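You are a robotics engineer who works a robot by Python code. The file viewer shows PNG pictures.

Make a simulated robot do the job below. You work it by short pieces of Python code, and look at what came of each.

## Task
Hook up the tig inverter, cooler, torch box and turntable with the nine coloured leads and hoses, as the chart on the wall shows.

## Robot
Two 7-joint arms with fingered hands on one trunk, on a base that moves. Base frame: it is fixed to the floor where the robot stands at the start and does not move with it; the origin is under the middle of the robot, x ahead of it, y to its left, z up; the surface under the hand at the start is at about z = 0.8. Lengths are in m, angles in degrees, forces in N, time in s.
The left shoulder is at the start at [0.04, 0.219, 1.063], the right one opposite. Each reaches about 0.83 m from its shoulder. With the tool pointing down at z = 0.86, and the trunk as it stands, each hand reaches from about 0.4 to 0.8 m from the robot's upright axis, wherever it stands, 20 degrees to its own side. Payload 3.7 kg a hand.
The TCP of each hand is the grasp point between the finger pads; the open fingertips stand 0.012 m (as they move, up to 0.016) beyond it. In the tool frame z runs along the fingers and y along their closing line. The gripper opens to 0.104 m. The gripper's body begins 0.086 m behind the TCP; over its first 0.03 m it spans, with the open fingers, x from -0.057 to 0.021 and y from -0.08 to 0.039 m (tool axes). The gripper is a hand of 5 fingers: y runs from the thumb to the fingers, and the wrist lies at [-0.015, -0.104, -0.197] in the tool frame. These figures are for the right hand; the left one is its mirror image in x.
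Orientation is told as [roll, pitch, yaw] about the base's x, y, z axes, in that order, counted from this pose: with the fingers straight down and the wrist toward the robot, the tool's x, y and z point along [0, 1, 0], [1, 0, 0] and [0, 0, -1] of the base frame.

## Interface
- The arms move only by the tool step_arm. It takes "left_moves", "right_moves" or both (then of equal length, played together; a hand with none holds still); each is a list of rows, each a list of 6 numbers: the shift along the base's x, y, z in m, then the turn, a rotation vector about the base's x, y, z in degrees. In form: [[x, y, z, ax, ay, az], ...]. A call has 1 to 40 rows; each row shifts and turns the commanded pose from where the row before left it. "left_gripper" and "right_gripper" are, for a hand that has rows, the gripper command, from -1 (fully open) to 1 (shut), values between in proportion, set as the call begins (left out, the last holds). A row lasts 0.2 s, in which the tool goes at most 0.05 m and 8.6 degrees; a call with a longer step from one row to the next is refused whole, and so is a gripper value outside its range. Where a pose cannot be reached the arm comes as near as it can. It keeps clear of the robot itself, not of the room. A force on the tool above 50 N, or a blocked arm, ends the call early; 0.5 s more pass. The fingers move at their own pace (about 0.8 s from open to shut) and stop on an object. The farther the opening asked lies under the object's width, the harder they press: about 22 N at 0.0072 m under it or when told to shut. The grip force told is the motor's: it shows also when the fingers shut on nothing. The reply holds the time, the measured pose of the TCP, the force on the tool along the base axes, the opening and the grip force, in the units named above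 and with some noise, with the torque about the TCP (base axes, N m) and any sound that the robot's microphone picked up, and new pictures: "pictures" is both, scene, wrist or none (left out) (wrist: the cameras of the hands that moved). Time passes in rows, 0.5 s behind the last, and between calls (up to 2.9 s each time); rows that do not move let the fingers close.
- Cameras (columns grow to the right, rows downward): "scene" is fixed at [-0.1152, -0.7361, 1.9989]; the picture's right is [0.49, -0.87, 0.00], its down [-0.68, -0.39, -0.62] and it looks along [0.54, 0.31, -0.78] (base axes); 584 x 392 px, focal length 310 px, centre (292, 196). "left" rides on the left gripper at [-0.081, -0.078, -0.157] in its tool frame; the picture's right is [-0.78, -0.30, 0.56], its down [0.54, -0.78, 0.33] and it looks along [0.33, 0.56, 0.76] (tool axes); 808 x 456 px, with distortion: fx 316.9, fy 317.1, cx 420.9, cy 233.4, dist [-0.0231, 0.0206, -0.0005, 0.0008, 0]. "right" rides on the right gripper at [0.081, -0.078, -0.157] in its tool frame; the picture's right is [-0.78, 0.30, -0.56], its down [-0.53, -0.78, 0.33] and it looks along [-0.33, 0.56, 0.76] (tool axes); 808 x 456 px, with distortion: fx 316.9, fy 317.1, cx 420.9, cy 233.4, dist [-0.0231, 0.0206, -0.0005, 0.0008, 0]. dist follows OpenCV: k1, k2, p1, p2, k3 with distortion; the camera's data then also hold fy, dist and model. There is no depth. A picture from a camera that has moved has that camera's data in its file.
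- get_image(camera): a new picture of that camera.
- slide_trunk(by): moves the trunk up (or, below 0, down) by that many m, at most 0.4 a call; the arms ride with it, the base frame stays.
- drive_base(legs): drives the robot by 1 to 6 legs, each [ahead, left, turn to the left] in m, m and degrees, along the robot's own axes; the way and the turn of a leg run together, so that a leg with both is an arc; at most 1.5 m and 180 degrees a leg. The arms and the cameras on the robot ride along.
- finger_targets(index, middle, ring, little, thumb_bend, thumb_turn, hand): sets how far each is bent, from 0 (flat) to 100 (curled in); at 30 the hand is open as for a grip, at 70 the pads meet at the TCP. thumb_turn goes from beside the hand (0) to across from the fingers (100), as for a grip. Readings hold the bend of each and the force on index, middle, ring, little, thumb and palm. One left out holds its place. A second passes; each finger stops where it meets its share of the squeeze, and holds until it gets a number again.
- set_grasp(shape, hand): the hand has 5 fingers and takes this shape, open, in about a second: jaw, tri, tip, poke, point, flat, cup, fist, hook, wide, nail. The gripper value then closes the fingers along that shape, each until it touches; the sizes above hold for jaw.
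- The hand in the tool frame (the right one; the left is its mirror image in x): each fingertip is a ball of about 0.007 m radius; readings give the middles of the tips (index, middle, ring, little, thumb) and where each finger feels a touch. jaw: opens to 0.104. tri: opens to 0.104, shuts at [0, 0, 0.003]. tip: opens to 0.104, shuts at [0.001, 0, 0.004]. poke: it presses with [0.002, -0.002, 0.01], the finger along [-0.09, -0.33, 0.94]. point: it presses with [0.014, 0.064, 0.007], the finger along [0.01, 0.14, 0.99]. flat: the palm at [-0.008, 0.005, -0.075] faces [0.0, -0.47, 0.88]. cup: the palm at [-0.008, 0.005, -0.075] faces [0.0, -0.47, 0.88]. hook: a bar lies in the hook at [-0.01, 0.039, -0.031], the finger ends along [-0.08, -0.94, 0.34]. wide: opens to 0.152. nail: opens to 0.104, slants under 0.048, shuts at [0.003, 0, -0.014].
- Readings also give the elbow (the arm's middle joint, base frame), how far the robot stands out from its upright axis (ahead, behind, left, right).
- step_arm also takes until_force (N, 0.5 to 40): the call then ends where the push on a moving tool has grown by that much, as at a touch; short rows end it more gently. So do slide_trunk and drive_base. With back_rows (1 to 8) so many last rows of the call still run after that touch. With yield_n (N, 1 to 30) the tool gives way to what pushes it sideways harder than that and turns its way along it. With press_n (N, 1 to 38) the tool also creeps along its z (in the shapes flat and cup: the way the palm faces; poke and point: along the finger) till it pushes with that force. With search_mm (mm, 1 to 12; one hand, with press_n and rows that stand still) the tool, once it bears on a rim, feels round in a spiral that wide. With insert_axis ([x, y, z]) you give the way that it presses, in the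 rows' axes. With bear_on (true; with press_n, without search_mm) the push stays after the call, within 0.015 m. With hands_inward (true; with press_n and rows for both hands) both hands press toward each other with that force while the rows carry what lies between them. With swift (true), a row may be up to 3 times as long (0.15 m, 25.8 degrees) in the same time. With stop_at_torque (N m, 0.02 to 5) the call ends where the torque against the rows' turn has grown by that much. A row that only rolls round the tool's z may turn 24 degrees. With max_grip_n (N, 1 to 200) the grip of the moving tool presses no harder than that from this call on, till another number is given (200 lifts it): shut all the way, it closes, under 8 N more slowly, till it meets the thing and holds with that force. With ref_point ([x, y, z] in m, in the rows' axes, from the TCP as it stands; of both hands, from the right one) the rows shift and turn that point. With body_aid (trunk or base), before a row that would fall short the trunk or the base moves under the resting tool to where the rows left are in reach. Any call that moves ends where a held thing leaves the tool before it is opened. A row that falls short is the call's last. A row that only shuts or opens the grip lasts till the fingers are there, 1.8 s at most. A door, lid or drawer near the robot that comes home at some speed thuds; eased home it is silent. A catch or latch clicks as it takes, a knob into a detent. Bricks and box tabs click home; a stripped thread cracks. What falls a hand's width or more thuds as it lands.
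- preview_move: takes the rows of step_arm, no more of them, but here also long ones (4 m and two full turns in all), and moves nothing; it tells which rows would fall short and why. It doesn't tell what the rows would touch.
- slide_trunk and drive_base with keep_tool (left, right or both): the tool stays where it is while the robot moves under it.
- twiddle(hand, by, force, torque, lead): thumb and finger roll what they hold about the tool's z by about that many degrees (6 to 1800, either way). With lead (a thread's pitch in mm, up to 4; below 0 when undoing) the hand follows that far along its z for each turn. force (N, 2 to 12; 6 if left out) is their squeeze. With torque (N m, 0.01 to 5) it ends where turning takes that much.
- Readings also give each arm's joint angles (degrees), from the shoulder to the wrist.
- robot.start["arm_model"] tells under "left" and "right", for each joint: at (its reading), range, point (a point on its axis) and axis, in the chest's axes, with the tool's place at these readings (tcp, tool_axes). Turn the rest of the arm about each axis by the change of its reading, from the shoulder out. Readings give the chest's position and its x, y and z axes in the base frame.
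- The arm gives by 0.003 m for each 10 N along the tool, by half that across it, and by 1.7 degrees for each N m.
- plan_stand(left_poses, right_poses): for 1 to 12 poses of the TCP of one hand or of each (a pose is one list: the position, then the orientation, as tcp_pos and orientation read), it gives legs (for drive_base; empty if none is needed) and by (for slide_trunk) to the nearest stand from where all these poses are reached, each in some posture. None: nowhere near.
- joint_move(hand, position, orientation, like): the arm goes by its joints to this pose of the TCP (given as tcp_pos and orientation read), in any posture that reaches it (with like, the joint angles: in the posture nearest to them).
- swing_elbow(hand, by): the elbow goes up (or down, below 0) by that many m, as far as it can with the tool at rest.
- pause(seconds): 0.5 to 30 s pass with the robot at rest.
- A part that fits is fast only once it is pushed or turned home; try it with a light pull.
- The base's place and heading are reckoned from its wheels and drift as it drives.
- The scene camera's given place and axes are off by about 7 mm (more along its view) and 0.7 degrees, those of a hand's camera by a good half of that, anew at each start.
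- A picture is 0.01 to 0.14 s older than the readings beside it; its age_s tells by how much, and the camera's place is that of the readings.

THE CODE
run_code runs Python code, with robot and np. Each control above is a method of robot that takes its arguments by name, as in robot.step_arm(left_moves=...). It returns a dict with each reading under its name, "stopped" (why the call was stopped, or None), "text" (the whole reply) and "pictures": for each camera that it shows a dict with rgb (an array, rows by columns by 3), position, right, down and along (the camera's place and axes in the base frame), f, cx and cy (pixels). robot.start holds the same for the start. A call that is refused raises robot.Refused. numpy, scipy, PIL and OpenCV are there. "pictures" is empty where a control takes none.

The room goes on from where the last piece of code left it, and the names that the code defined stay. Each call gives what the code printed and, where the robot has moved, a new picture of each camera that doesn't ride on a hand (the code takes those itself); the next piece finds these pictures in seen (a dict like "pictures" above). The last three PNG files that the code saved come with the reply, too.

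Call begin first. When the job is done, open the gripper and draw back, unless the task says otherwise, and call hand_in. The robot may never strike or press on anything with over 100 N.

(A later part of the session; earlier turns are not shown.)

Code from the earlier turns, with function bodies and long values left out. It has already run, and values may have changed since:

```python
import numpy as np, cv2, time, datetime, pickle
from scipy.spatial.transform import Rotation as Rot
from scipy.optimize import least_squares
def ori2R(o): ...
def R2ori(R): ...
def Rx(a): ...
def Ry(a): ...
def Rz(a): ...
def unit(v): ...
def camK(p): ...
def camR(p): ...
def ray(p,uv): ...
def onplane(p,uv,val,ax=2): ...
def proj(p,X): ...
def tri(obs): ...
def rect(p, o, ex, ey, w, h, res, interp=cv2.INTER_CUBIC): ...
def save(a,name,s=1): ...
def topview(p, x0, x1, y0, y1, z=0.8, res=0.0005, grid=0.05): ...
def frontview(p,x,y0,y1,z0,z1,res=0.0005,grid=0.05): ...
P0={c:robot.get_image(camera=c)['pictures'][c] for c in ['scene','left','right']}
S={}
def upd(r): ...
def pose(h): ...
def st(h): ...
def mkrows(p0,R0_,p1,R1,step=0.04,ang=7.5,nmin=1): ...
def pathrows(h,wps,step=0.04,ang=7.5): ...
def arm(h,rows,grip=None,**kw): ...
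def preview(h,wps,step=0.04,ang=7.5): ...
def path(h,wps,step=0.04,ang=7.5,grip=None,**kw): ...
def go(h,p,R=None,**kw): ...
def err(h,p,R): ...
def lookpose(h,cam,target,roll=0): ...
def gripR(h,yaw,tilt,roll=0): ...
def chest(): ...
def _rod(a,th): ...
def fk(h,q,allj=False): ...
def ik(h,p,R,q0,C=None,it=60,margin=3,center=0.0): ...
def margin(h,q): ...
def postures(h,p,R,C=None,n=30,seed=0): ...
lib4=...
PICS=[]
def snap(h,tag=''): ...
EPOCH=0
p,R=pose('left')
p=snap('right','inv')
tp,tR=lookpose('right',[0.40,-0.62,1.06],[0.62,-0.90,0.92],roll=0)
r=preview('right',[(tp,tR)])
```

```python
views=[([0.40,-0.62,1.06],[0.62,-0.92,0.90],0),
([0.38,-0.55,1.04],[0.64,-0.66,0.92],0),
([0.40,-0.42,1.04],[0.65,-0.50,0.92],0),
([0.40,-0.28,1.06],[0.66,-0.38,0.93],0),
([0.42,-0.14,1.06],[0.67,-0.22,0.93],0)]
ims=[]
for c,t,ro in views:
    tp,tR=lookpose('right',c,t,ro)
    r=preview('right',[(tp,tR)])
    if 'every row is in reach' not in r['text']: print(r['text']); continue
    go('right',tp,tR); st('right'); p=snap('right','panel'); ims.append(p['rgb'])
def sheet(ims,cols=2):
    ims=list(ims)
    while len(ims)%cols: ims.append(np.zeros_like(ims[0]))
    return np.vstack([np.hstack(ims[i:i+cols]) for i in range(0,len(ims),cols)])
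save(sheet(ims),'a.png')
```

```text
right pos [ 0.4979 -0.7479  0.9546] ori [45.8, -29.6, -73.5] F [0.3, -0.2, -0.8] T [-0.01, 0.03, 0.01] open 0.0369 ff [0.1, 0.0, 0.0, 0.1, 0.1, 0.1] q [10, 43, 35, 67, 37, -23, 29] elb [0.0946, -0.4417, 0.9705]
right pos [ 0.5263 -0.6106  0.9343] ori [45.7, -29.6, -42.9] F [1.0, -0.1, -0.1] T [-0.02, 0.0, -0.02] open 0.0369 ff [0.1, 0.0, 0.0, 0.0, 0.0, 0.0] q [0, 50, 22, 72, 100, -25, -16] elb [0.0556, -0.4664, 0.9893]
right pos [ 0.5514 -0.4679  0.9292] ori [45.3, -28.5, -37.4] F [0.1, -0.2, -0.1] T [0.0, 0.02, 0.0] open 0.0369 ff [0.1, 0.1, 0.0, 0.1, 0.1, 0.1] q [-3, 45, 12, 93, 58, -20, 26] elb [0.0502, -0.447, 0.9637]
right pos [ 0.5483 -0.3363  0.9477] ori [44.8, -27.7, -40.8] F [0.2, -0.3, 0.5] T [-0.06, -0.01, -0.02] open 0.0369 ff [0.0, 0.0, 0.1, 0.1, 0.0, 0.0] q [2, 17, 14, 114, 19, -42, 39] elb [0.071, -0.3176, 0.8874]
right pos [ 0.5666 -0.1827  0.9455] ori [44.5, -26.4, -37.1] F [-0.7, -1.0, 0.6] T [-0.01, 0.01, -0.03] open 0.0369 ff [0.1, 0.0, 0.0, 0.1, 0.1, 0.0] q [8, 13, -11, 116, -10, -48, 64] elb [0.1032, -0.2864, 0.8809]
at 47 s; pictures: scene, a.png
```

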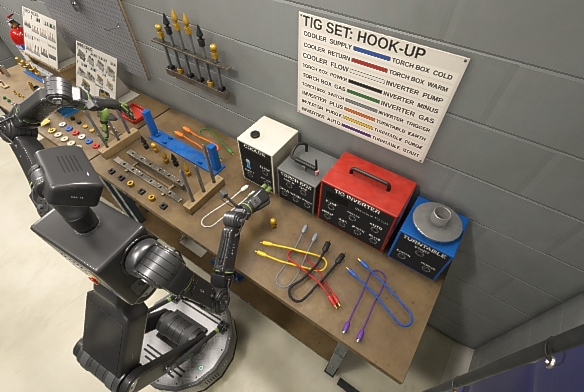

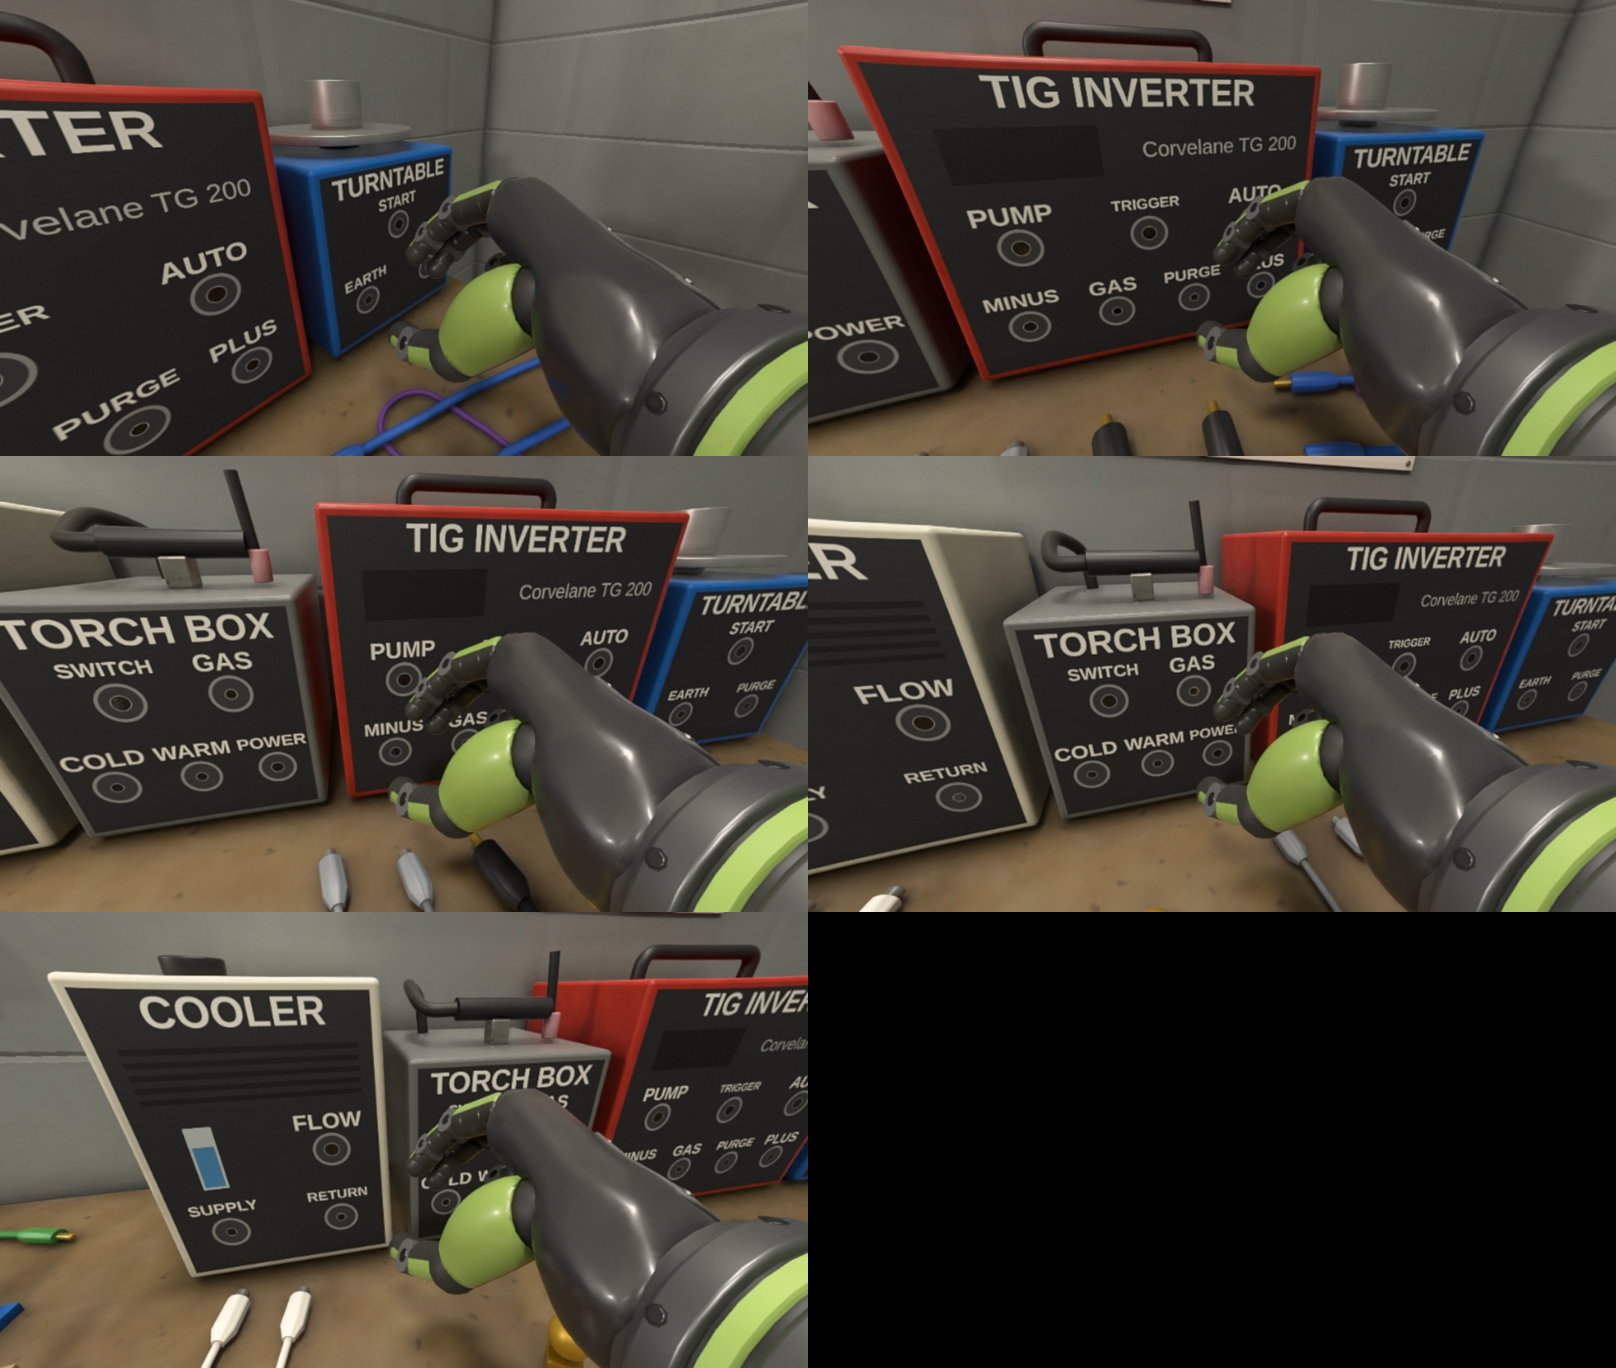

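```python
ims=[]
go('right',[0.52,-0.25,1.05],None)
for tp,yaw,tilt in [([0.56,-0.25,0.98],-5,40),([0.56,-0.36,0.93],-5,30),([0.55,-0.48,0.93],-5,45),([0.56,-0.55,0.90],-5,30),([0.53,-0.66,0.95],-5,45),([0.50,-0.74,0.95],-15,55)]:
    tR=gripR('right',yaw,tilt)
    r=preview('right',[(tp,tR)])
    if 'every row is in reach' not in r['text']: print(r['text']); break
    go('right',tp,tR); st('right'); p=snap('right','panel'); ims.append(p['rgb'])
if ims: save(sheet(ims),'a.png')
```

```text
right pos [ 0.5597 -0.2502  0.9785] ori [40.4, -0.5, -94.9] F [0.1, 1.0, -0.2] T [0.02, -0.06, -0.01] open 0.0369 ff [0.0, 0.1, 0.0, 0.1, 0.0, 0.0] q [32, 1, -17, 105, -41, -108, 102] elb [0.223, -0.2202, 0.9268]
right pos [ 0.5599 -0.358   0.9333] ori [30.2, 0.4, -95.1] F [0.4, 0.8, 0.0] T [0.01, -0.01, 0.02] open 0.0369 ff [0.0, 0.0, 0.1, 0.1, 0.0, 0.0] q [31, 10, -5, 99, -29, -104, 93] elb [0.2184, -0.2766, 0.9311]
right pos [ 0.5499 -0.4797  0.9292] ori [44.3, -0.1, -95.0] F [0.2, 0.4, 1.6] T [0.0, -0.02, 0.01] open 0.0369 ff [0.1, 0.0, 0.0, 0.0, 0.0, 0.0] q [19, 21, 9, 102, -18, -81, 97] elb [0.1604, -0.334, 0.9148]
right pos [ 0.5619 -0.5508  0.8973] ori [30.2, 0.1, -95.0] F [0.1, 0.3, -0.2] T [0.0, -0.02, 0.0] open 0.0369 ff [0.1, 0.1, 0.1, 0.1, 0.0, 0.0] q [29, 27, 10, 82, -12, -82, 86] elb [0.1959, -0.3661, 0.9543]
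right pos [ 0.5295 -0.6594  0.9522] ori [45.5, 0.1, -95.1] F [0.1, -0.3, 0.2] T [-0.02, -0.02, -0.05] open 0.0369 ff [0.1, 0.0, 0.1, 0.0, 0.1, 0.0] q [22, 36, 24, 82, 0, -66, 83] elb [0.1535, -0.4116, 0.9597]
right pos [ 0.4987 -0.7387  0.9509] ori [55.0, 0.0, -105.1] F [0.3, -0.8, 0.6] T [-0.02, -0.02, -0.04] open 0.0369 ff [0.1, 0.1, 0.0, 0.0, 0.0, 0.0] q [21, 37, 32, 74, -4, -53, 90] elb [0.1409, -0.4215, 0.9587]
at 62 s; pictures: scene, a.png
```

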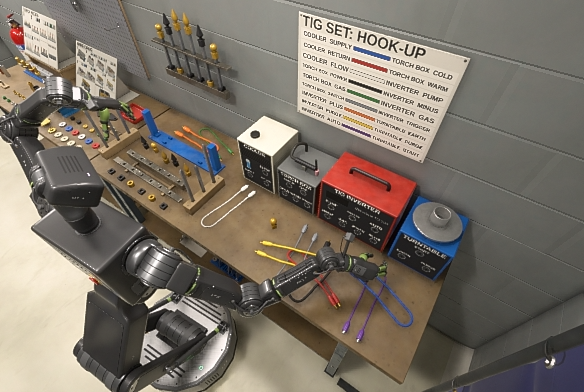

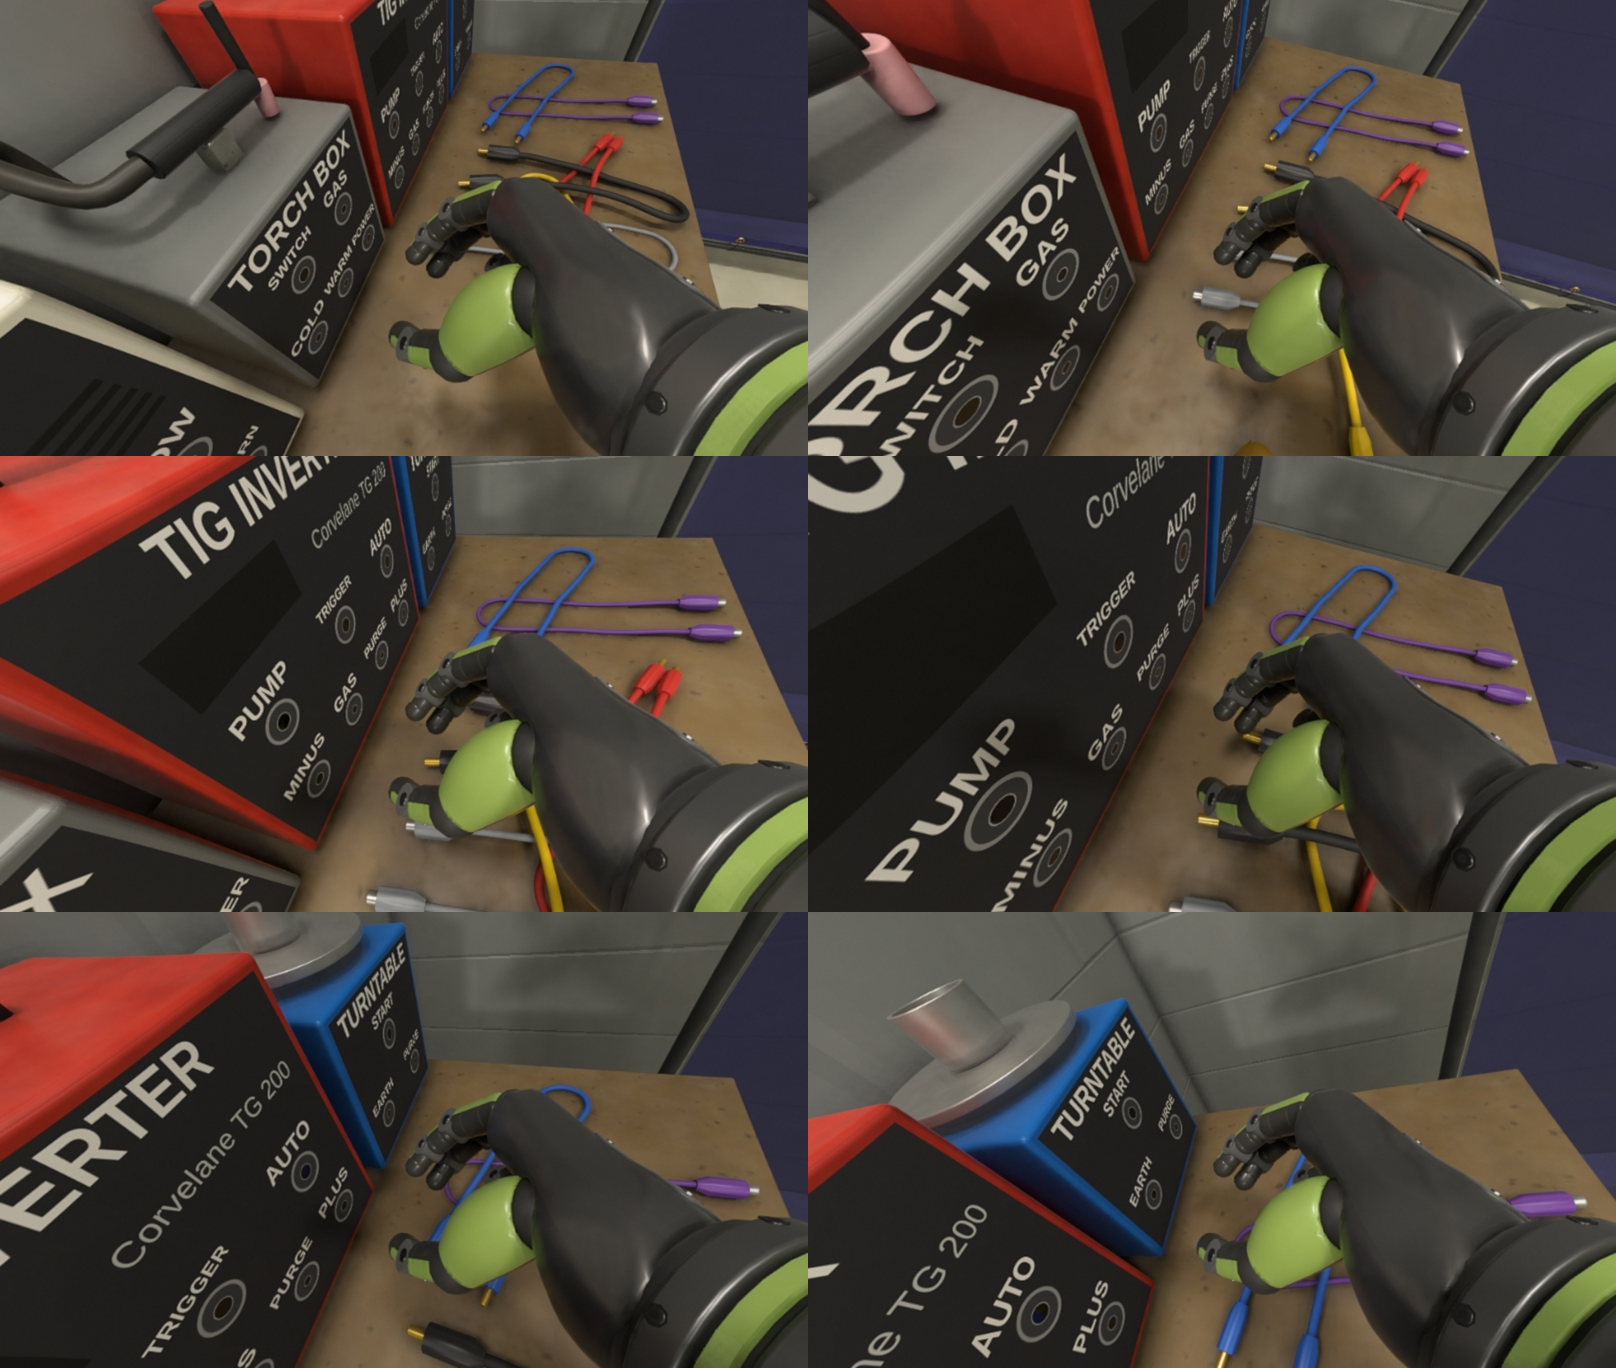

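```python
man={1:dict(PUMP=(184,235.5),TRIGGER=(296.5,232.5),AUTO=(406.5,229),MINUS=(202,299),IGAS=(274.5,296),IPURGE=(347,293),PLUS=(417,290.5),POWER=(88,304)),
2:dict(AUTO=(216,294),PLUS=(252,364),IPURGE=(139,429),START=(399,223),EARTH=(368,299)),
3:dict(PUMP=(212,247),TRIGGER=(341,232),MINUS=(222,326),IGAS=(309,311),IPURGE=(386,297),START=(597,202),POWER=(60,356)),
4:dict(SWITCH=(120,247),TGAS=(231,238),COLD=(117,331),WARM=(202,320),POWER=(277,310),MINUS=(395,295),AUTO=(598,206),START=(740,195),EARTH=(681,258),TPURGE=(746,249)),
5:dict(FLOW=(115,266),RETURN=(151,341),SWITCH=(301,245),TGAS=(385,235),COLD=(284,318),WARM=(349,307),AUTO=(663,201),START=(773,188),EARTH=(720,243),TPURGE=(770,235)),
6:dict(FLOW=(331,237),RETURN=(341,304),SUPPLY=(231,319),PUMP=(657,204),TRIGGER=(729,197),IGAS=(679,256),IPURGE=(726,250),PLUS=(770,244)),
12:dict(START=(324,200),TPURGE=(367,215),EARTH=(345,282))}
SK={}
for n in set(k for v in man.values() for k in v):
    obs=[(PICS[i],v[n]) for i,v in man.items() if n in v]
    if len(obs)>1: SK[n],e=tri(obs); print(n,SK[n],np.abs(e).max())
SK['SUPPLY']=onplane(PICS[6],man[6]['SUPPLY'],SK['RETURN'][0]+0.007,0); print(SK['SUPPLY'])
lib5=r'''
MACH=dict(cooler=['FLOW','RETURN','SUPPLY'],torch=['SWITCH','TGAS','COLD','WARM','POWER'],inv=['PUMP','TRIGGER','AUTO','MINUS','IGAS','IPURGE','PLUS'],turn=['START','EARTH','TPURGE'])
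MOF={s:m for m,v in MACH.items() for s in v}
def lum(p): return p['rgb'].astype(np.float32).mean(2)
def findring(p,X,yaw,search=0.012,RR=0.0165,res=0.0004,show=False):
    ex=Rz(yaw)@[0,-1,0]; ey=np.array([0,0,-1.]); H=search+RR+0.005
    n=int(H/res); H=n*res
    o=np.array(X)-ex*H-ey*H
    uv=proj(p,np.array([X,X+ex*RR,X-ex*RR,X+ey*RR,X-ey*RR]))
    if (uv<3).any() or (uv[:,0]>p['rgb'].shape[1]-3).any() or (uv[:,1]>p['rgb'].shape[0]-3).any(): return None
    a=rect(p,o,ex,ey,(2*n+1)*res,(2*n+1)*res,res); g=a.astype(np.float32).mean(2)
    m=int((RR+0.0045)/res); I,J=np.meshgrid(np.arange(-m,m+1),np.arange(-m,m+1)); r=np.hypot(I,J)*res
    T=np.exp(-((r-RR)/0.0014)**2).astype(np.float32); M=((r>RR-0.006)&(r<RR+0.004)).astype(np.float32)
    T0=(T-(T*M).sum()/M.sum())*M
    num=cv2.matchTemplate(g,T0,cv2.TM_CCORR); s1=cv2.matchTemplate(g,M,cv2.TM_CCORR); s2=cv2.matchTemplate(g*g,M,cv2.TM_CCORR)
    c=num/np.sqrt(np.maximum(s2-s1*s1/M.sum(),1)*(T0*T0).sum())
    j,i=np.unravel_index(np.argmax(c),c.shape); sc=c[j,i]
    if not(0<i<c.shape[1]-1 and 0<j<c.shape[0]-1): return None
    di=0.5*(c[j,i-1]-c[j,i+1])/(c[j,i-1]-2*sc+c[j,i+1]); dj=0.5*(c[j-1,i]-c[j+1,i])/(c[j-1,i]-2*sc+c[j+1,i])
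    Y=o+ex*(i+di+m)*res+ey*(j+dj+m)*res
    return dict(X=Y,uv=proj(p,Y),sc=float(sc),img=a,c=(i+di+m,j+dj+m))
'''
open('lib5.py','w').write(lib5); exec(lib5)
ims=[]
for RR in [0.014,0.015,0.016,0.017,0.018]:
    print(RR,[round(findring(PICS[1],SK[n],-4.5,RR=RR)['sc'],2) for n in ['PUMP','TRIGGER','MINUS','IGAS','IPURGE']])
save(frontview(PICS[1],0.638,-0.78,-0.42,0.8,1.08,res=0.0003,grid=0.02),'a.png')
```

```text
AUTO [ 0.6332 -0.6862  0.9306] 1.4
PUMP [ 0.649  -0.4853  0.9327] 1.2
WARM [ 0.6628 -0.3058  0.8569] 0.1
FLOW [ 0.6784 -0.1373  0.9331] 1.4
MINUS [ 0.6512 -0.4744  0.8549] 0.3
EARTH [ 0.6206 -0.8215  0.8548] 1.2
TGAS [ 0.6593 -0.3456  0.9313] 0.2
TPURGE [ 0.6122 -0.921   0.8547] 1.4
IGAS [ 0.6427 -0.5484  0.8574] 1.8
RETURN [ 0.6783 -0.1375  0.8582] 1.9
POWER [ 0.6602 -0.3659  0.8554] 1.1
IPURGE [ 0.6364 -0.6224  0.8568] 1.2
TRIGGER [ 0.6401 -0.5855  0.9324] 1.2
COLD [ 0.6664 -0.2451  0.8582] 0.0
PLUS [ 0.6308 -0.6956  0.8568] 0.8
SWITCH [ 0.6643 -0.2717  0.9321] 0.1
START [ 0.6166 -0.8732  0.9304] 3.2
[ 0.6853 -0.039   0.8618]
0.014 [0.79, 0.79, 0.77, 0.81, 0.79]
0.015 [0.94, 0.95, 0.94, 0.93, 0.93]
0.016 [0.47, 0.48, 0.53, 0.48, 0.5]
0.017 [0.12, 0.15, 0.13, 0.14, 0.13]
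Traceback (most recent call last):
  File "code10", line 39, in <module>
    print(RR,[round(findring(PICS[1],SK[n],-4.5,RR=RR)['sc'],2) for n in ['PUMP','TRIGGER','MINUS','IGAS','IPURGE']])
                    ~~~~~~~~~~~~~~~~~~~~~~~~~~~~~~~~~~^^^^^^
TypeError: 'NoneType' object is not subscriptable
at 62 s; pictures: none, as the robot has not moved
```

```python
lib5=lib5.replace('RR=0.0165','RR=0.0147'); open('lib5.py','w').write(lib5); exec(lib5)
YAW={m:-4.5 for m in MACH}
OBS=[]
for p in PICS[1:]:
    row=[]
    for n,X in SK.items():
        v=X-p['position']; dist=np.linalg.norm(v); cs=(v/dist)@(Rz(-4.5)@[1,0,0])
        if dist>0.5 or cs<0.22: continue
        f=findring(p,X,-4.5)
        if f and f['sc']>0.8: OBS.append((p['id'],n,f['uv'],dist,cs)); row.append('%s %.2f'%(n,f['sc']))
    print(p['id'],row)
names=sorted(SK); ids=sorted(set(o[0] for o in OBS))
def campose_from(p,x6,dpose=None):
    h=p['hand']; t,R=p['tcp']
    # blend both noisy readings of the pose
    R2=camR(p)@CAMR0[h].T; t2=p['position']-R2@CAMP0[h]
    t=(t+t2)/2; R=Rot.from_rotvec(0.5*Rot.from_matrix(R2@R.T).as_rotvec()).as_matrix()@R
    if dpose is not None: t=t+dpose[:3]; R=Rot.from_rotvec(dpose[3:]).as_matrix()@R
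    Cp=CAMP0[h]+x6[:3]; CR=CAMR0[h]@Rot.from_rotvec(x6[3:]).as_matrix()
    C=R@CR; q=dict(p); q.update(position=t+R@Cp,right=C[:,0],down=C[:,1],along=C[:,2]); return q
cp=np.array([p['tcp'][1].T@(p['position']-p['tcp'][0]) for p in PICS]); print(cp.mean(0),cp.std(0))
cr=Rot.from_matrix([p['tcp'][1].T@camR(p) for p in PICS]); print(cr.mean().as_matrix().T,np.degrees((cr*cr.mean().inv()).as_rotvec().std(0)))
CAMP0={'right':np.array([0.081,-0.078,-0.157]),'left':np.array([-0.081,-0.078,-0.157])}
CAMR0={'right':cr.mean().as_matrix()}
Mx=np.diag([-1,1,1.]); CAMR0['left']=Mx@CAMR0['right']@Mx*1.0
CAMR0['left']=Mx@CAMR0['right']@np.diag([-1,1,1.]); print(CAMR0['left'].T)
def res(x):
    x6=x[:6]; P=x[6:6+3*len(names)].reshape(-1,3); D=x[6+3*len(names):].reshape(-1,6)
    cams={i:campose_from(PICS[i],x6,D[k]) for k,i in enumerate(ids)}
    r=[(proj(cams[i],P[names.index(n)])-uv)/0.25 for i,n,uv,_,_ in OBS]
    return np.r_[np.ravel(r),(D[:,:3]/0.0004).ravel(),(D[:,3:]/np.radians(0.1)).ravel(),x6[:3]/0.005,x6[3:]/np.radians(0.6)]
x0=np.r_[np.zeros(6),np.ravel([SK[n] for n in names]),np.zeros(6*len(ids))]
sol=least_squares(res,x0,loss='soft_l1',x_scale=0.001)
x=sol.x; r=res(x); print('rms px',np.sqrt(np.mean(r[:2*len(OBS)]**2))*0.25,len(OBS))
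cov=np.linalg.inv(sol.jac.T@sol.jac); sd=np.sqrt(np.diag(cov))
print('mount',x[:3],np.degrees(x[3:6]),'sd',sd[:3],np.degrees(sd[3:6]))
for k,n in enumerate(names): print(n,x[6+3*k:9+3*k],sd[6+3*k:9+3*k])
D=x[6+3*len(names):].reshape(-1,6); print(np.c_[D[:,:3]*1000,np.degrees(D[:,3:])].round(2))
```

```text
1 ['PUMP 0.97', 'MINUS 0.96', 'IGAS 0.96', 'POWER 0.96', 'IPURGE 0.96', 'TRIGGER 0.97', 'PLUS 0.96']
2 ['AUTO 0.94', 'EARTH 0.94', 'IPURGE 0.95', 'PLUS 0.96', 'START 0.95']
3 ['PUMP 0.96', 'MINUS 0.94', 'IGAS 0.96', 'POWER 0.96', 'IPURGE 0.95', 'TRIGGER 0.96', 'START 0.94']
4 ['AUTO 0.83', 'PUMP 0.91', 'WARM 0.97', 'MINUS 0.96', 'EARTH 0.85', 'TGAS 0.97', 'POWER 0.96', 'COLD 0.96', 'SWITCH 0.96']
5 ['AUTO 0.93', 'WARM 0.97', 'FLOW 0.96', 'TGAS 0.97', 'RETURN 0.96', 'POWER 0.96', 'COLD 0.96', 'SWITCH 0.97']
6 ['PUMP 0.95', 'FLOW 0.97', 'RETURN 0.96', 'SUPPLY 0.96']
7 ['PUMP 0.82', 'WARM 0.90', 'TGAS 0.93', 'POWER 0.84', 'COLD 0.92', 'SWITCH 0.95']
8 ['PUMP 0.84', 'WARM 0.91', 'TGAS 0.95', 'POWER 0.83', 'SWITCH 0.95']
9 ['AUTO 0.86', 'PUMP 0.93', 'MINUS 0.87', 'IGAS 0.92', 'IPURGE 0.88', 'TRIGGER 0.93', 'PLUS 0.82']
10 ['IGAS 0.83', 'IPURGE 0.81']
11 ['AUTO 0.91', 'EARTH 0.85', 'IPURGE 0.94', 'TRIGGER 0.95', 'PLUS 0.89', 'START 0.86']
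12 ['AUTO 0.92', 'EARTH 0.92', 'TPURGE 0.88', 'PLUS 0.95', 'START 0.92']
[ 0.0805 -0.0783 -0.1584] [0.0006 0.0011 0.0011]
[[-0.7763  0.2958 -0.5567]
 [-0.5349 -0.7763  0.3334]
 [-0.3335  0.5566  0.7609]] [0.0797 0.0858 0.0691]
[[-0.7763 -0.2958  0.5567]
 [ 0.5349 -0.7763  0.3334]
 [ 0.3335  0.5566  0.7609]]
rms px 0.049263824187077046 71
mount [ 0.0022 -0.0013 -0.0032] [ 0.005   0.1428 -0.0424] sd [0.0006 0.0006 0.0011] [0.097  0.0736 0.0694]
AUTO [ 0.6288 -0.6839  0.9347] [0.0008 0.0004 0.0012]
COLD [ 0.6671 -0.2442  0.86  ] [0.0006 0.0006 0.0012]
EARTH [ 0.6169 -0.8181  0.8598] [0.0011 0.0009 0.0014]
FLOW [ 0.6764 -0.1368  0.935 ] [0.0014 0.0007 0.0013]
IGAS [ 0.6404 -0.5475  0.8599] [0.0007 0.0005 0.0012]
IPURGE [ 0.6342 -0.6211  0.8597] [0.0008 0.0004 0.0012]
MINUS [ 0.6468 -0.4747  0.86  ] [0.0007 0.0005 0.0012]
PLUS [ 0.6278 -0.6938  0.8598] [0.0009 0.0004 0.0013]
POWER [ 0.6562 -0.3674  0.86  ] [0.0006 0.0005 0.0012]
PUMP [ 0.6459 -0.4847  0.9348] [0.0006 0.0005 0.0011]
RETURN [ 0.6762 -0.1368  0.8603] [0.0014 0.0007 0.0014]
START [ 0.6128 -0.8684  0.9347] [0.0012 0.0013 0.0013]
SUPPLY [ 0.7638 -0.0087  0.8009] [28498.618  10377.1203 21475.336 ]
SWITCH [ 0.6647 -0.2711  0.9349] [0.0006 0.0005 0.0011]
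TGAS [ 0.6581 -0.3457  0.9349] [0.0006 0.0005 0.0011]
TPURGE [ 0.6184 -0.9346  0.8448] [17473.467  28547.2197 25810.8829]
TRIGGER [ 0.6373 -0.5843  0.9348] [0.0007 0.0004 0.0011]
WARM [ 0.6617 -0.3057  0.8599] [0.0006 0.0005 0.0012]
[[-0.05  0.45  0.21 -0.01 -0.04  0.06]
 [-0.78 -0.1   0.17 -0.04  0.01 -0.02]
 [ 0.46 -0.21  0.12  0.04 -0.04 -0.02]
 [-0.19 -0.49  0.42  0.   -0.04 -0.01]
 [-0.03  0.08 -0.13  0.02 -0.   -0.05]
 [-0.08  0.1  -0.49  0.06  0.04  0.02]
 [ 0.04  0.05  0.13 -0.    0.    0.02]
 [ 0.05 -0.21 -0.23  0.01  0.03 -0.03]
 [ 0.09 -0.07  0.23  0.    0.01 -0.  ]
 [ 0.34  0.27  0.09 -0.01 -0.02  0.03]
 [-0.08  0.14 -0.45  0.02  0.03  0.01]
 [ 0.03 -0.03 -0.28  0.01  0.03  0.03]]
at 62 s; pictures: none, as the robot has not moved
```

```python
MOUNT={'right':x[:6].copy(),'left':np.zeros(6)}
for k,n in enumerate(names):
    if n not in('SUPPLY','TPURGE'): SK[n]=x[6+3*k:9+3*k].copy()
A=np.array([SK[n] for n in names if n not in('SUPPLY','TPURGE')]); co=np.polyfit(A[:,1],A[:,0],1); PY=-np.degrees(np.arctan(co[0])); print(co,PY,(A[:,0]-np.polyval(co,A[:,1]))*1000)
# bench frame: u into the panels (0 at the panel face), v to the left, z up
W0=np.array([co[1],0,0.]); RW0=Rz(PY)
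def hit(p,uv,o,n):
    v=ray(p,uv); return p['position']+v*((np.array(o)-p['position'])@n)/(v@n)
for n,i in [('SUPPLY',6),('TPURGE',12)]:
    uv=[o[2] for o in OBS if o[0]==i and o[1]==n][0]; k=ids.index(i)
    SK[n]=hit(campose_from(PICS[i],x[:6],D[k]),uv,W0,RW0[:,0])
SW={n:RW0.T@(X-W0) for n,X in SK.items()}
for n in SW:
    SW[n][0]=0; SW[n][2]=0.86 if SW[n][2]<0.9 else 0.935
print({n:round(v[1],4) for n,v in sorted(SW.items(),key=lambda a:-a[1][1])}, SK['SUPPLY'],SK['TPURGE'])
lib6=r'''
# work in the bench frame; WT=(origin, rotation) of it in the odometry frame
def w2b(p): return WT[0]+np.array(p,float)@WT[1].T
def b2w(p): return (np.array(p,float)-WT[0])@WT[1]
def wpose(h):
    p,R=pose(h); return b2w(p),WT[1].T@R
def wcam(p):
    q=campose_from(p,MOUNT[p['hand']]); o,Rw=p['WT']
    q['position']=Rw.T@(q['position']-o)
    for k in('right','down','along'): q[k]=Rw.T@q[k]
    C=camR(q); x6=MOUNT[p['hand']]; CR=CAMR0[p['hand']]@Rot.from_rotvec(x6[3:]).as_matrix()
    R=C@CR.T; q['wtcp']=(q['position']-R@(CAMP0[p['hand']]+x6[:3]),R)
    return q
def wsnap(h,tag=''):
    p=snap(h,tag); p['WT']=(WT[0].copy(),WT[1].copy()); return wcam(p)
def wscene():
    q=dict(robot.get_image(camera='scene')['pictures']['scene']); q.update(SCN); return q
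def wwps(wps): return [(None if p is None else w2b(p),None if R is None else WT[1]@R) for p,R in wps]
def wpath(h,wps,**kw): return path(h,wwps(wps),**kw)
def wgo(h,p,R=None,**kw): return wpath(h,[(p,R)],**kw)
def wprev(h,wps,**kw):
    t=preview(h,wwps(wps),**kw)['text']; ok='every row is in reach' in t
    if not ok: print('PREVIEW:',t)
    return ok
def wsafe(h,wps,**kw):
    if not wprev(h,wps,**{k:v for k,v in kw.items() if k in('step','ang')}): raise RuntimeError('not in reach')
    r=wpath(h,wps,**kw)
    if r.get('stopped'): raise RuntimeError('stopped: '+str(r['stopped']))
    return r
def ws(h):
    p,R=wpose(h); print(h,'w',p,'F',(np.array(S[h+'_ft_force'])@WT[1]).round(1),'T',S[h+'_ft_torque'],'open',S[h+'_opening'],'ff',S[h+'_finger forces'],'q',np.round(S[h+'_joint angles']).astype(int).tolist(),'elb',b2w(S[h+'_elbow']).round(3))
def sheet(ims,cols=2):
    ims=[np.array(i) for i in ims]
    H=max(i.shape[0] for i in ims); Wd=max(i.shape[1] for i in ims)
    ims=[np.pad(i,((0,H-i.shape[0]),(0,Wd-i.shape[1]),(0,0))) for i in ims]
    while len(ims)%cols: ims.append(np.zeros_like(ims[0]))
    return np.vstack([np.hstack(ims[i:i+cols]) for i in range(0,len(ims),cols)])
def downlook(h,cam,yaw=0,pitch=0):
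    # camera looking down, picture's up toward yaw; pitch>0 looks a bit toward that way
    C=Rz(yaw)@Ry(-pitch)@np.array([[0,-1,0],[-1,0,0],[0,0,-1.]]).T
    R=C@CAMR0[h].T; return np.array(cam)-R@CAMP0[h],R
'''
open('lib6.py','w').write(lib6); exec(lib6)
WT=[W0.copy(),RW0.copy()]
for p in PICS: p['WT']=(W0.copy(),RW0.copy())
sc=P0['scene']; SCN=dict(position=b2w(sc['position']),**{k:RW0.T@sc[k] for k in('right','down','along')})
upd(robot.swing_elbow(hand='right',by=0.12)); ws('right')
ims=[]
for cam in [[-0.20,-0.62,1.15],[-0.22,-0.48,1.15]]:
    tp,tR=downlook('right',cam,0,0)
    wsafe('right',[(tp,tR)]); ws('right'); q=wsnap('right','top'); ims.append(q)
save(ims[0]['rgb'],'a.png',2); save(ims[1]['rgb'],'b.png',2)
```

```text
[0.0871 0.6882] -4.975339888050169 [ 0.0956  0.1039 -0.0847  0.05   -0.122   0.0227 -0.1184 -0.0617 -0.0196 -0.0844 -0.1479  0.1469  0.1182  0.0143  0.0021  0.0851]
{'SUPPLY': np.float64(-0.0376), 'RETURN': np.float64(-0.1373), 'FLOW': np.float64(-0.1373), 'COLD': np.float64(-0.2451), 'SWITCH': np.float64(-0.2721), 'WARM': np.float64(-0.3069), 'TGAS': np.float64(-0.347), 'POWER': np.float64(-0.3688), 'MINUS': np.float64(-0.4765), 'PUMP': np.float64(-0.4865), 'IGAS': np.float64(-0.5496), 'TRIGGER': np.float64(-0.5865), 'IPURGE': np.float64(-0.6234), 'AUTO': np.float64(-0.6865), 'PLUS': np.float64(-0.6964), 'EARTH': np.float64(-0.8212), 'START': np.float64(-0.8716), 'TPURGE': np.float64(-0.9216)} [ 0.685  -0.0374  0.8603] [ 0.6083 -0.9181  0.8597]
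right w [-0.1243 -0.7516  0.9514] F [-0.3  1.1  0.6] T [0.02, 0.03, -0.01] open 0.0369 ff [0.0, 0.0, 0.1, 0.0, 0.1, 0.0] q [10, 71, -11, 74, 14, -49, 139] elb [-0.561 -0.57   1.084]
right w [-0.2346 -0.6211  0.9603] F [ 0.1 -0.2  0.3] T [0.01, -0.02, 0.03] open 0.0369 ff [0.0, 0.1, 0.0, 0.1, 0.1, 0.0] q [44, 71, -20, 50, 82, -96, 10] elb [-0.511 -0.565  1.124]
right w [-0.2565 -0.4765  0.9607] F [0.3 0.7 0.7] T [-0.02, 0.03, -0.01] open 0.0369 ff [0.1, 0.1, 0.0, 0.1, 0.0, 0.0] q [15, 85, -13, 92, 99, -78, 42] elb [-0.574 -0.589  1.158]
at 69 s; pictures: scene, a.png, b.png
```

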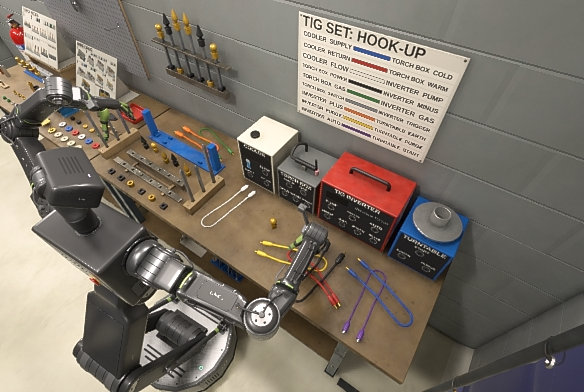

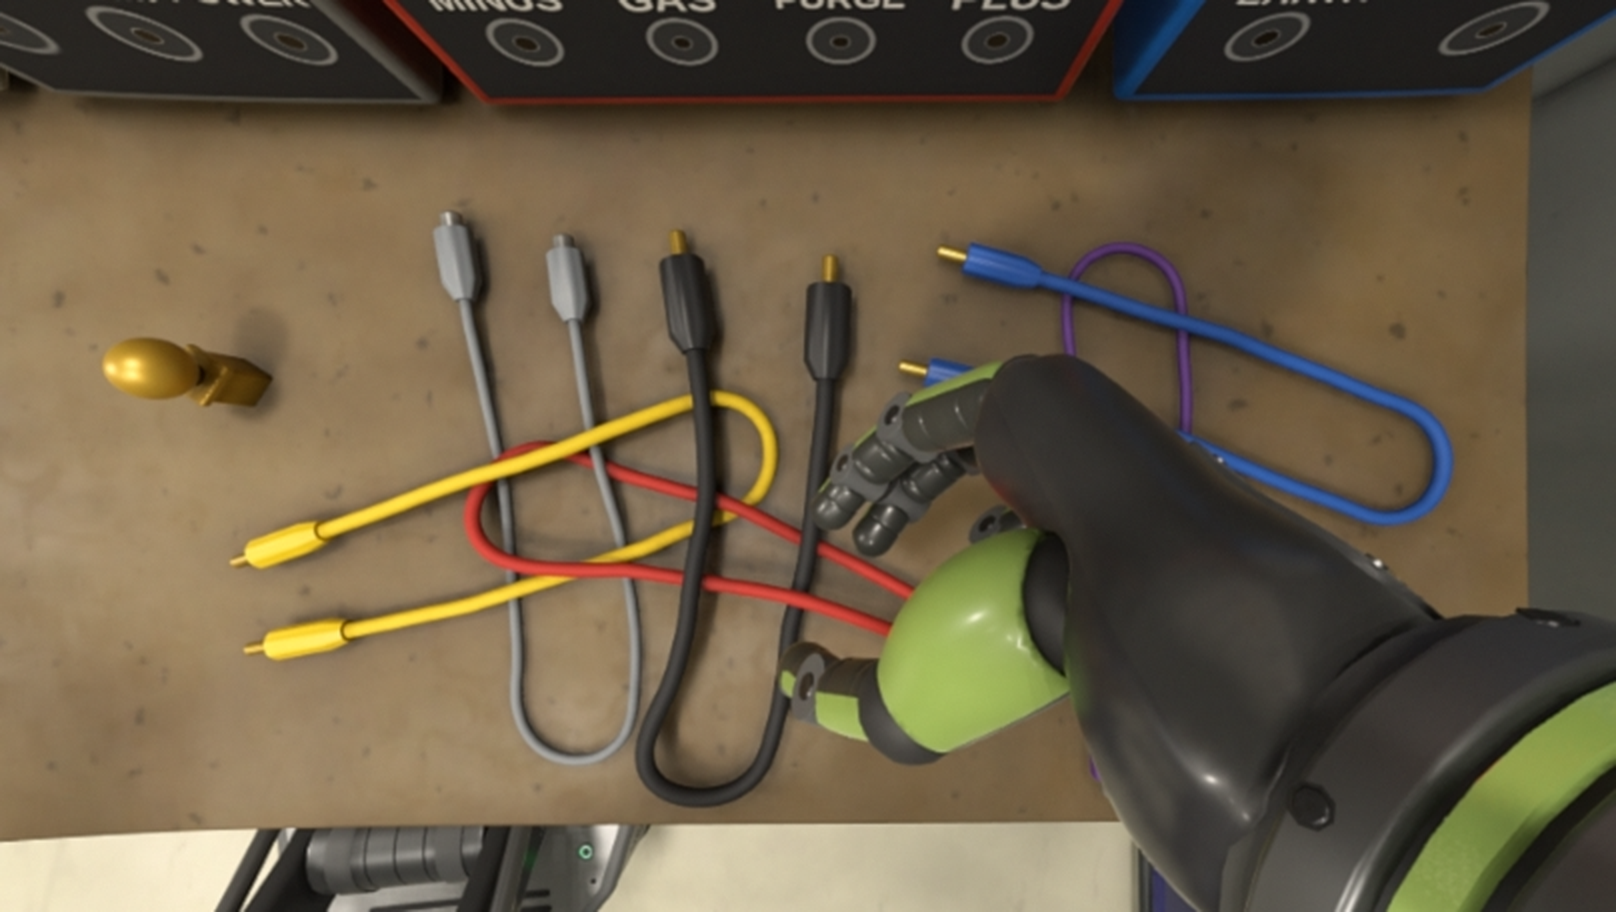

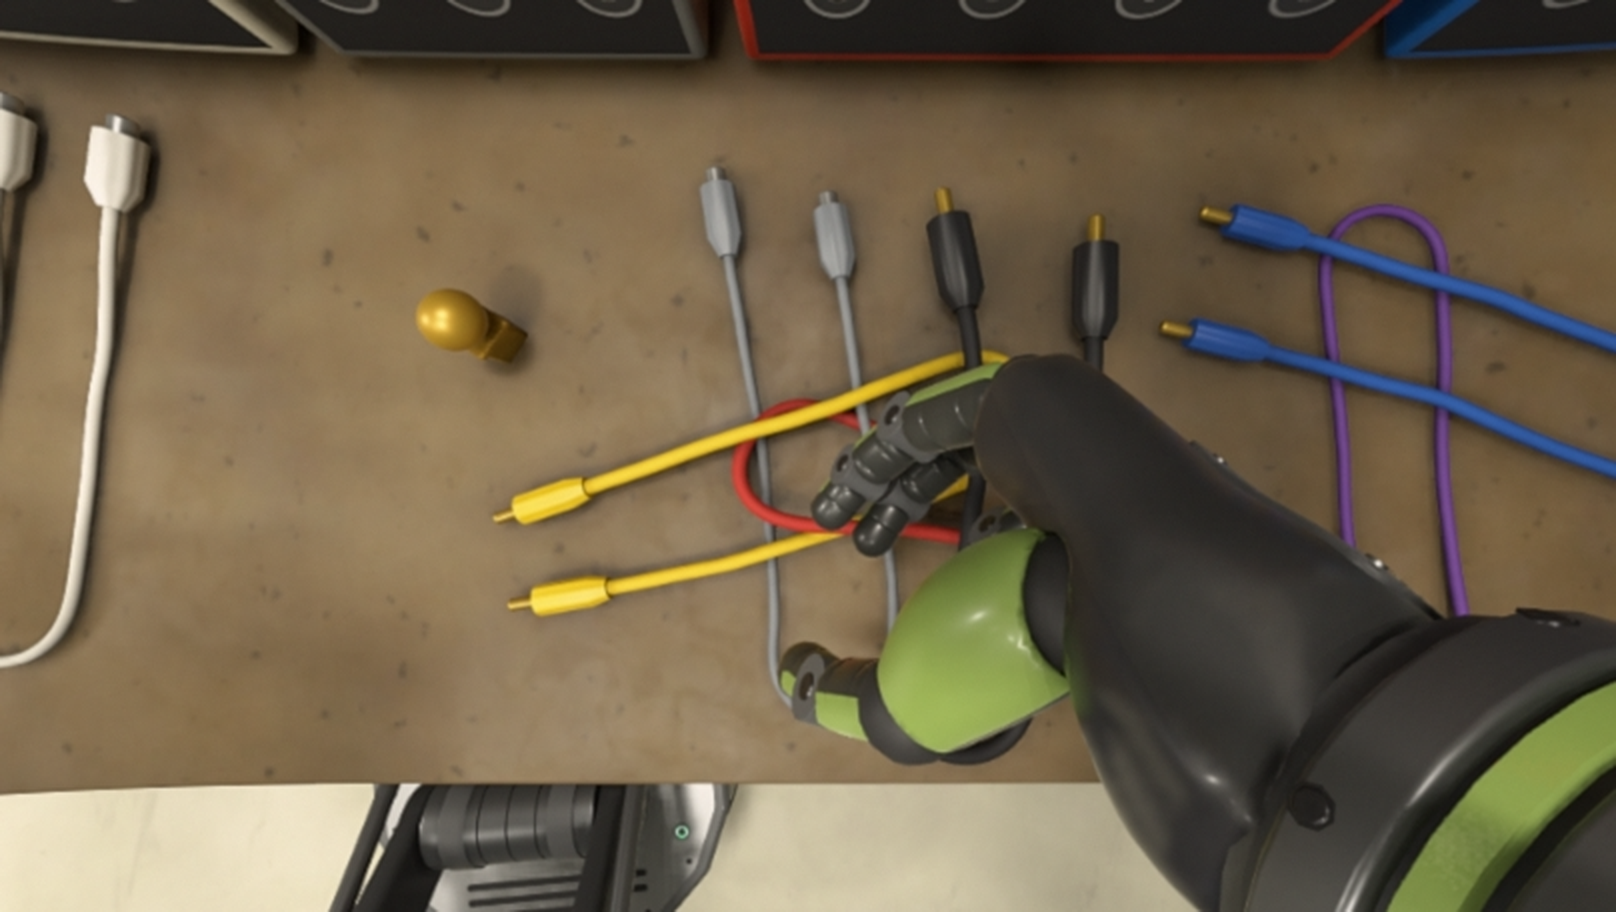

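```python
TOP=list(ims)
for cam,yaw in [([-0.27,-0.56,1.06],0),([-0.30,-0.70,1.08],0),([-0.25,-0.84,1.12],-20)]:
    tp,tR=downlook('right',cam,yaw,0)
    if not wprev('right',[(tp,tR)]): continue
    wsafe('right',[(tp,tR)]); ws('right'); q=wsnap('right','top'); TOP.append(q)
save(topview(TOP[2],-0.42,-0.04,-0.66,-0.24,z=0.808,res=0.0003),'a.png')
save(topview(TOP[3],-0.42,-0.04,-0.80,-0.38,z=0.808,res=0.0003),'b.png')
save(TOP[-1]['rgb'],'c.png',2)
```

```text
right w [-0.3019 -0.5594  0.8687] F [-0.4  0.4  1.1] T [0.03, 0.01, -0.01] open 0.0369 ff [0.0, 0.1, 0.0, 0.1, 0.0, 0.1] q [3, 95, -32, 80, 122, -55, 15] elb [-0.579 -0.59   1.204]
right w [-0.339  -0.6982  0.8902] F [-0.7 -0.8 -0.7] T [0.01, 0.0, 0.0] open 0.0369 ff [0.0, 0.0, 0.0, 0.0, 0.0, 0.0] q [17, 83, -25, 42, 111, -82, -9] elb [-0.568 -0.586  1.145]
PREVIEW: right hand would fall short: row 2, 3, 4 (row 2: the arm is stretched; short by 0.037 m and 5.0 degrees; no clear posture reaches the last pose from here; it does with the base 0.0 m ahead and -0.2 to the left; with body_aid the robot looks for a place from which the rows are in reach)
right fingertips at the last pose, as now bent (base frame): [[0.356, -0.807, 0.918], [0.342, -0.816, 0.912], [0.314, -0.842, 0.969], [0.304, -0.852, 0.971], [0.319, -0.782, 0.944]]
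at 73 s; pictures: scene, a.png, b.png, c.png
```

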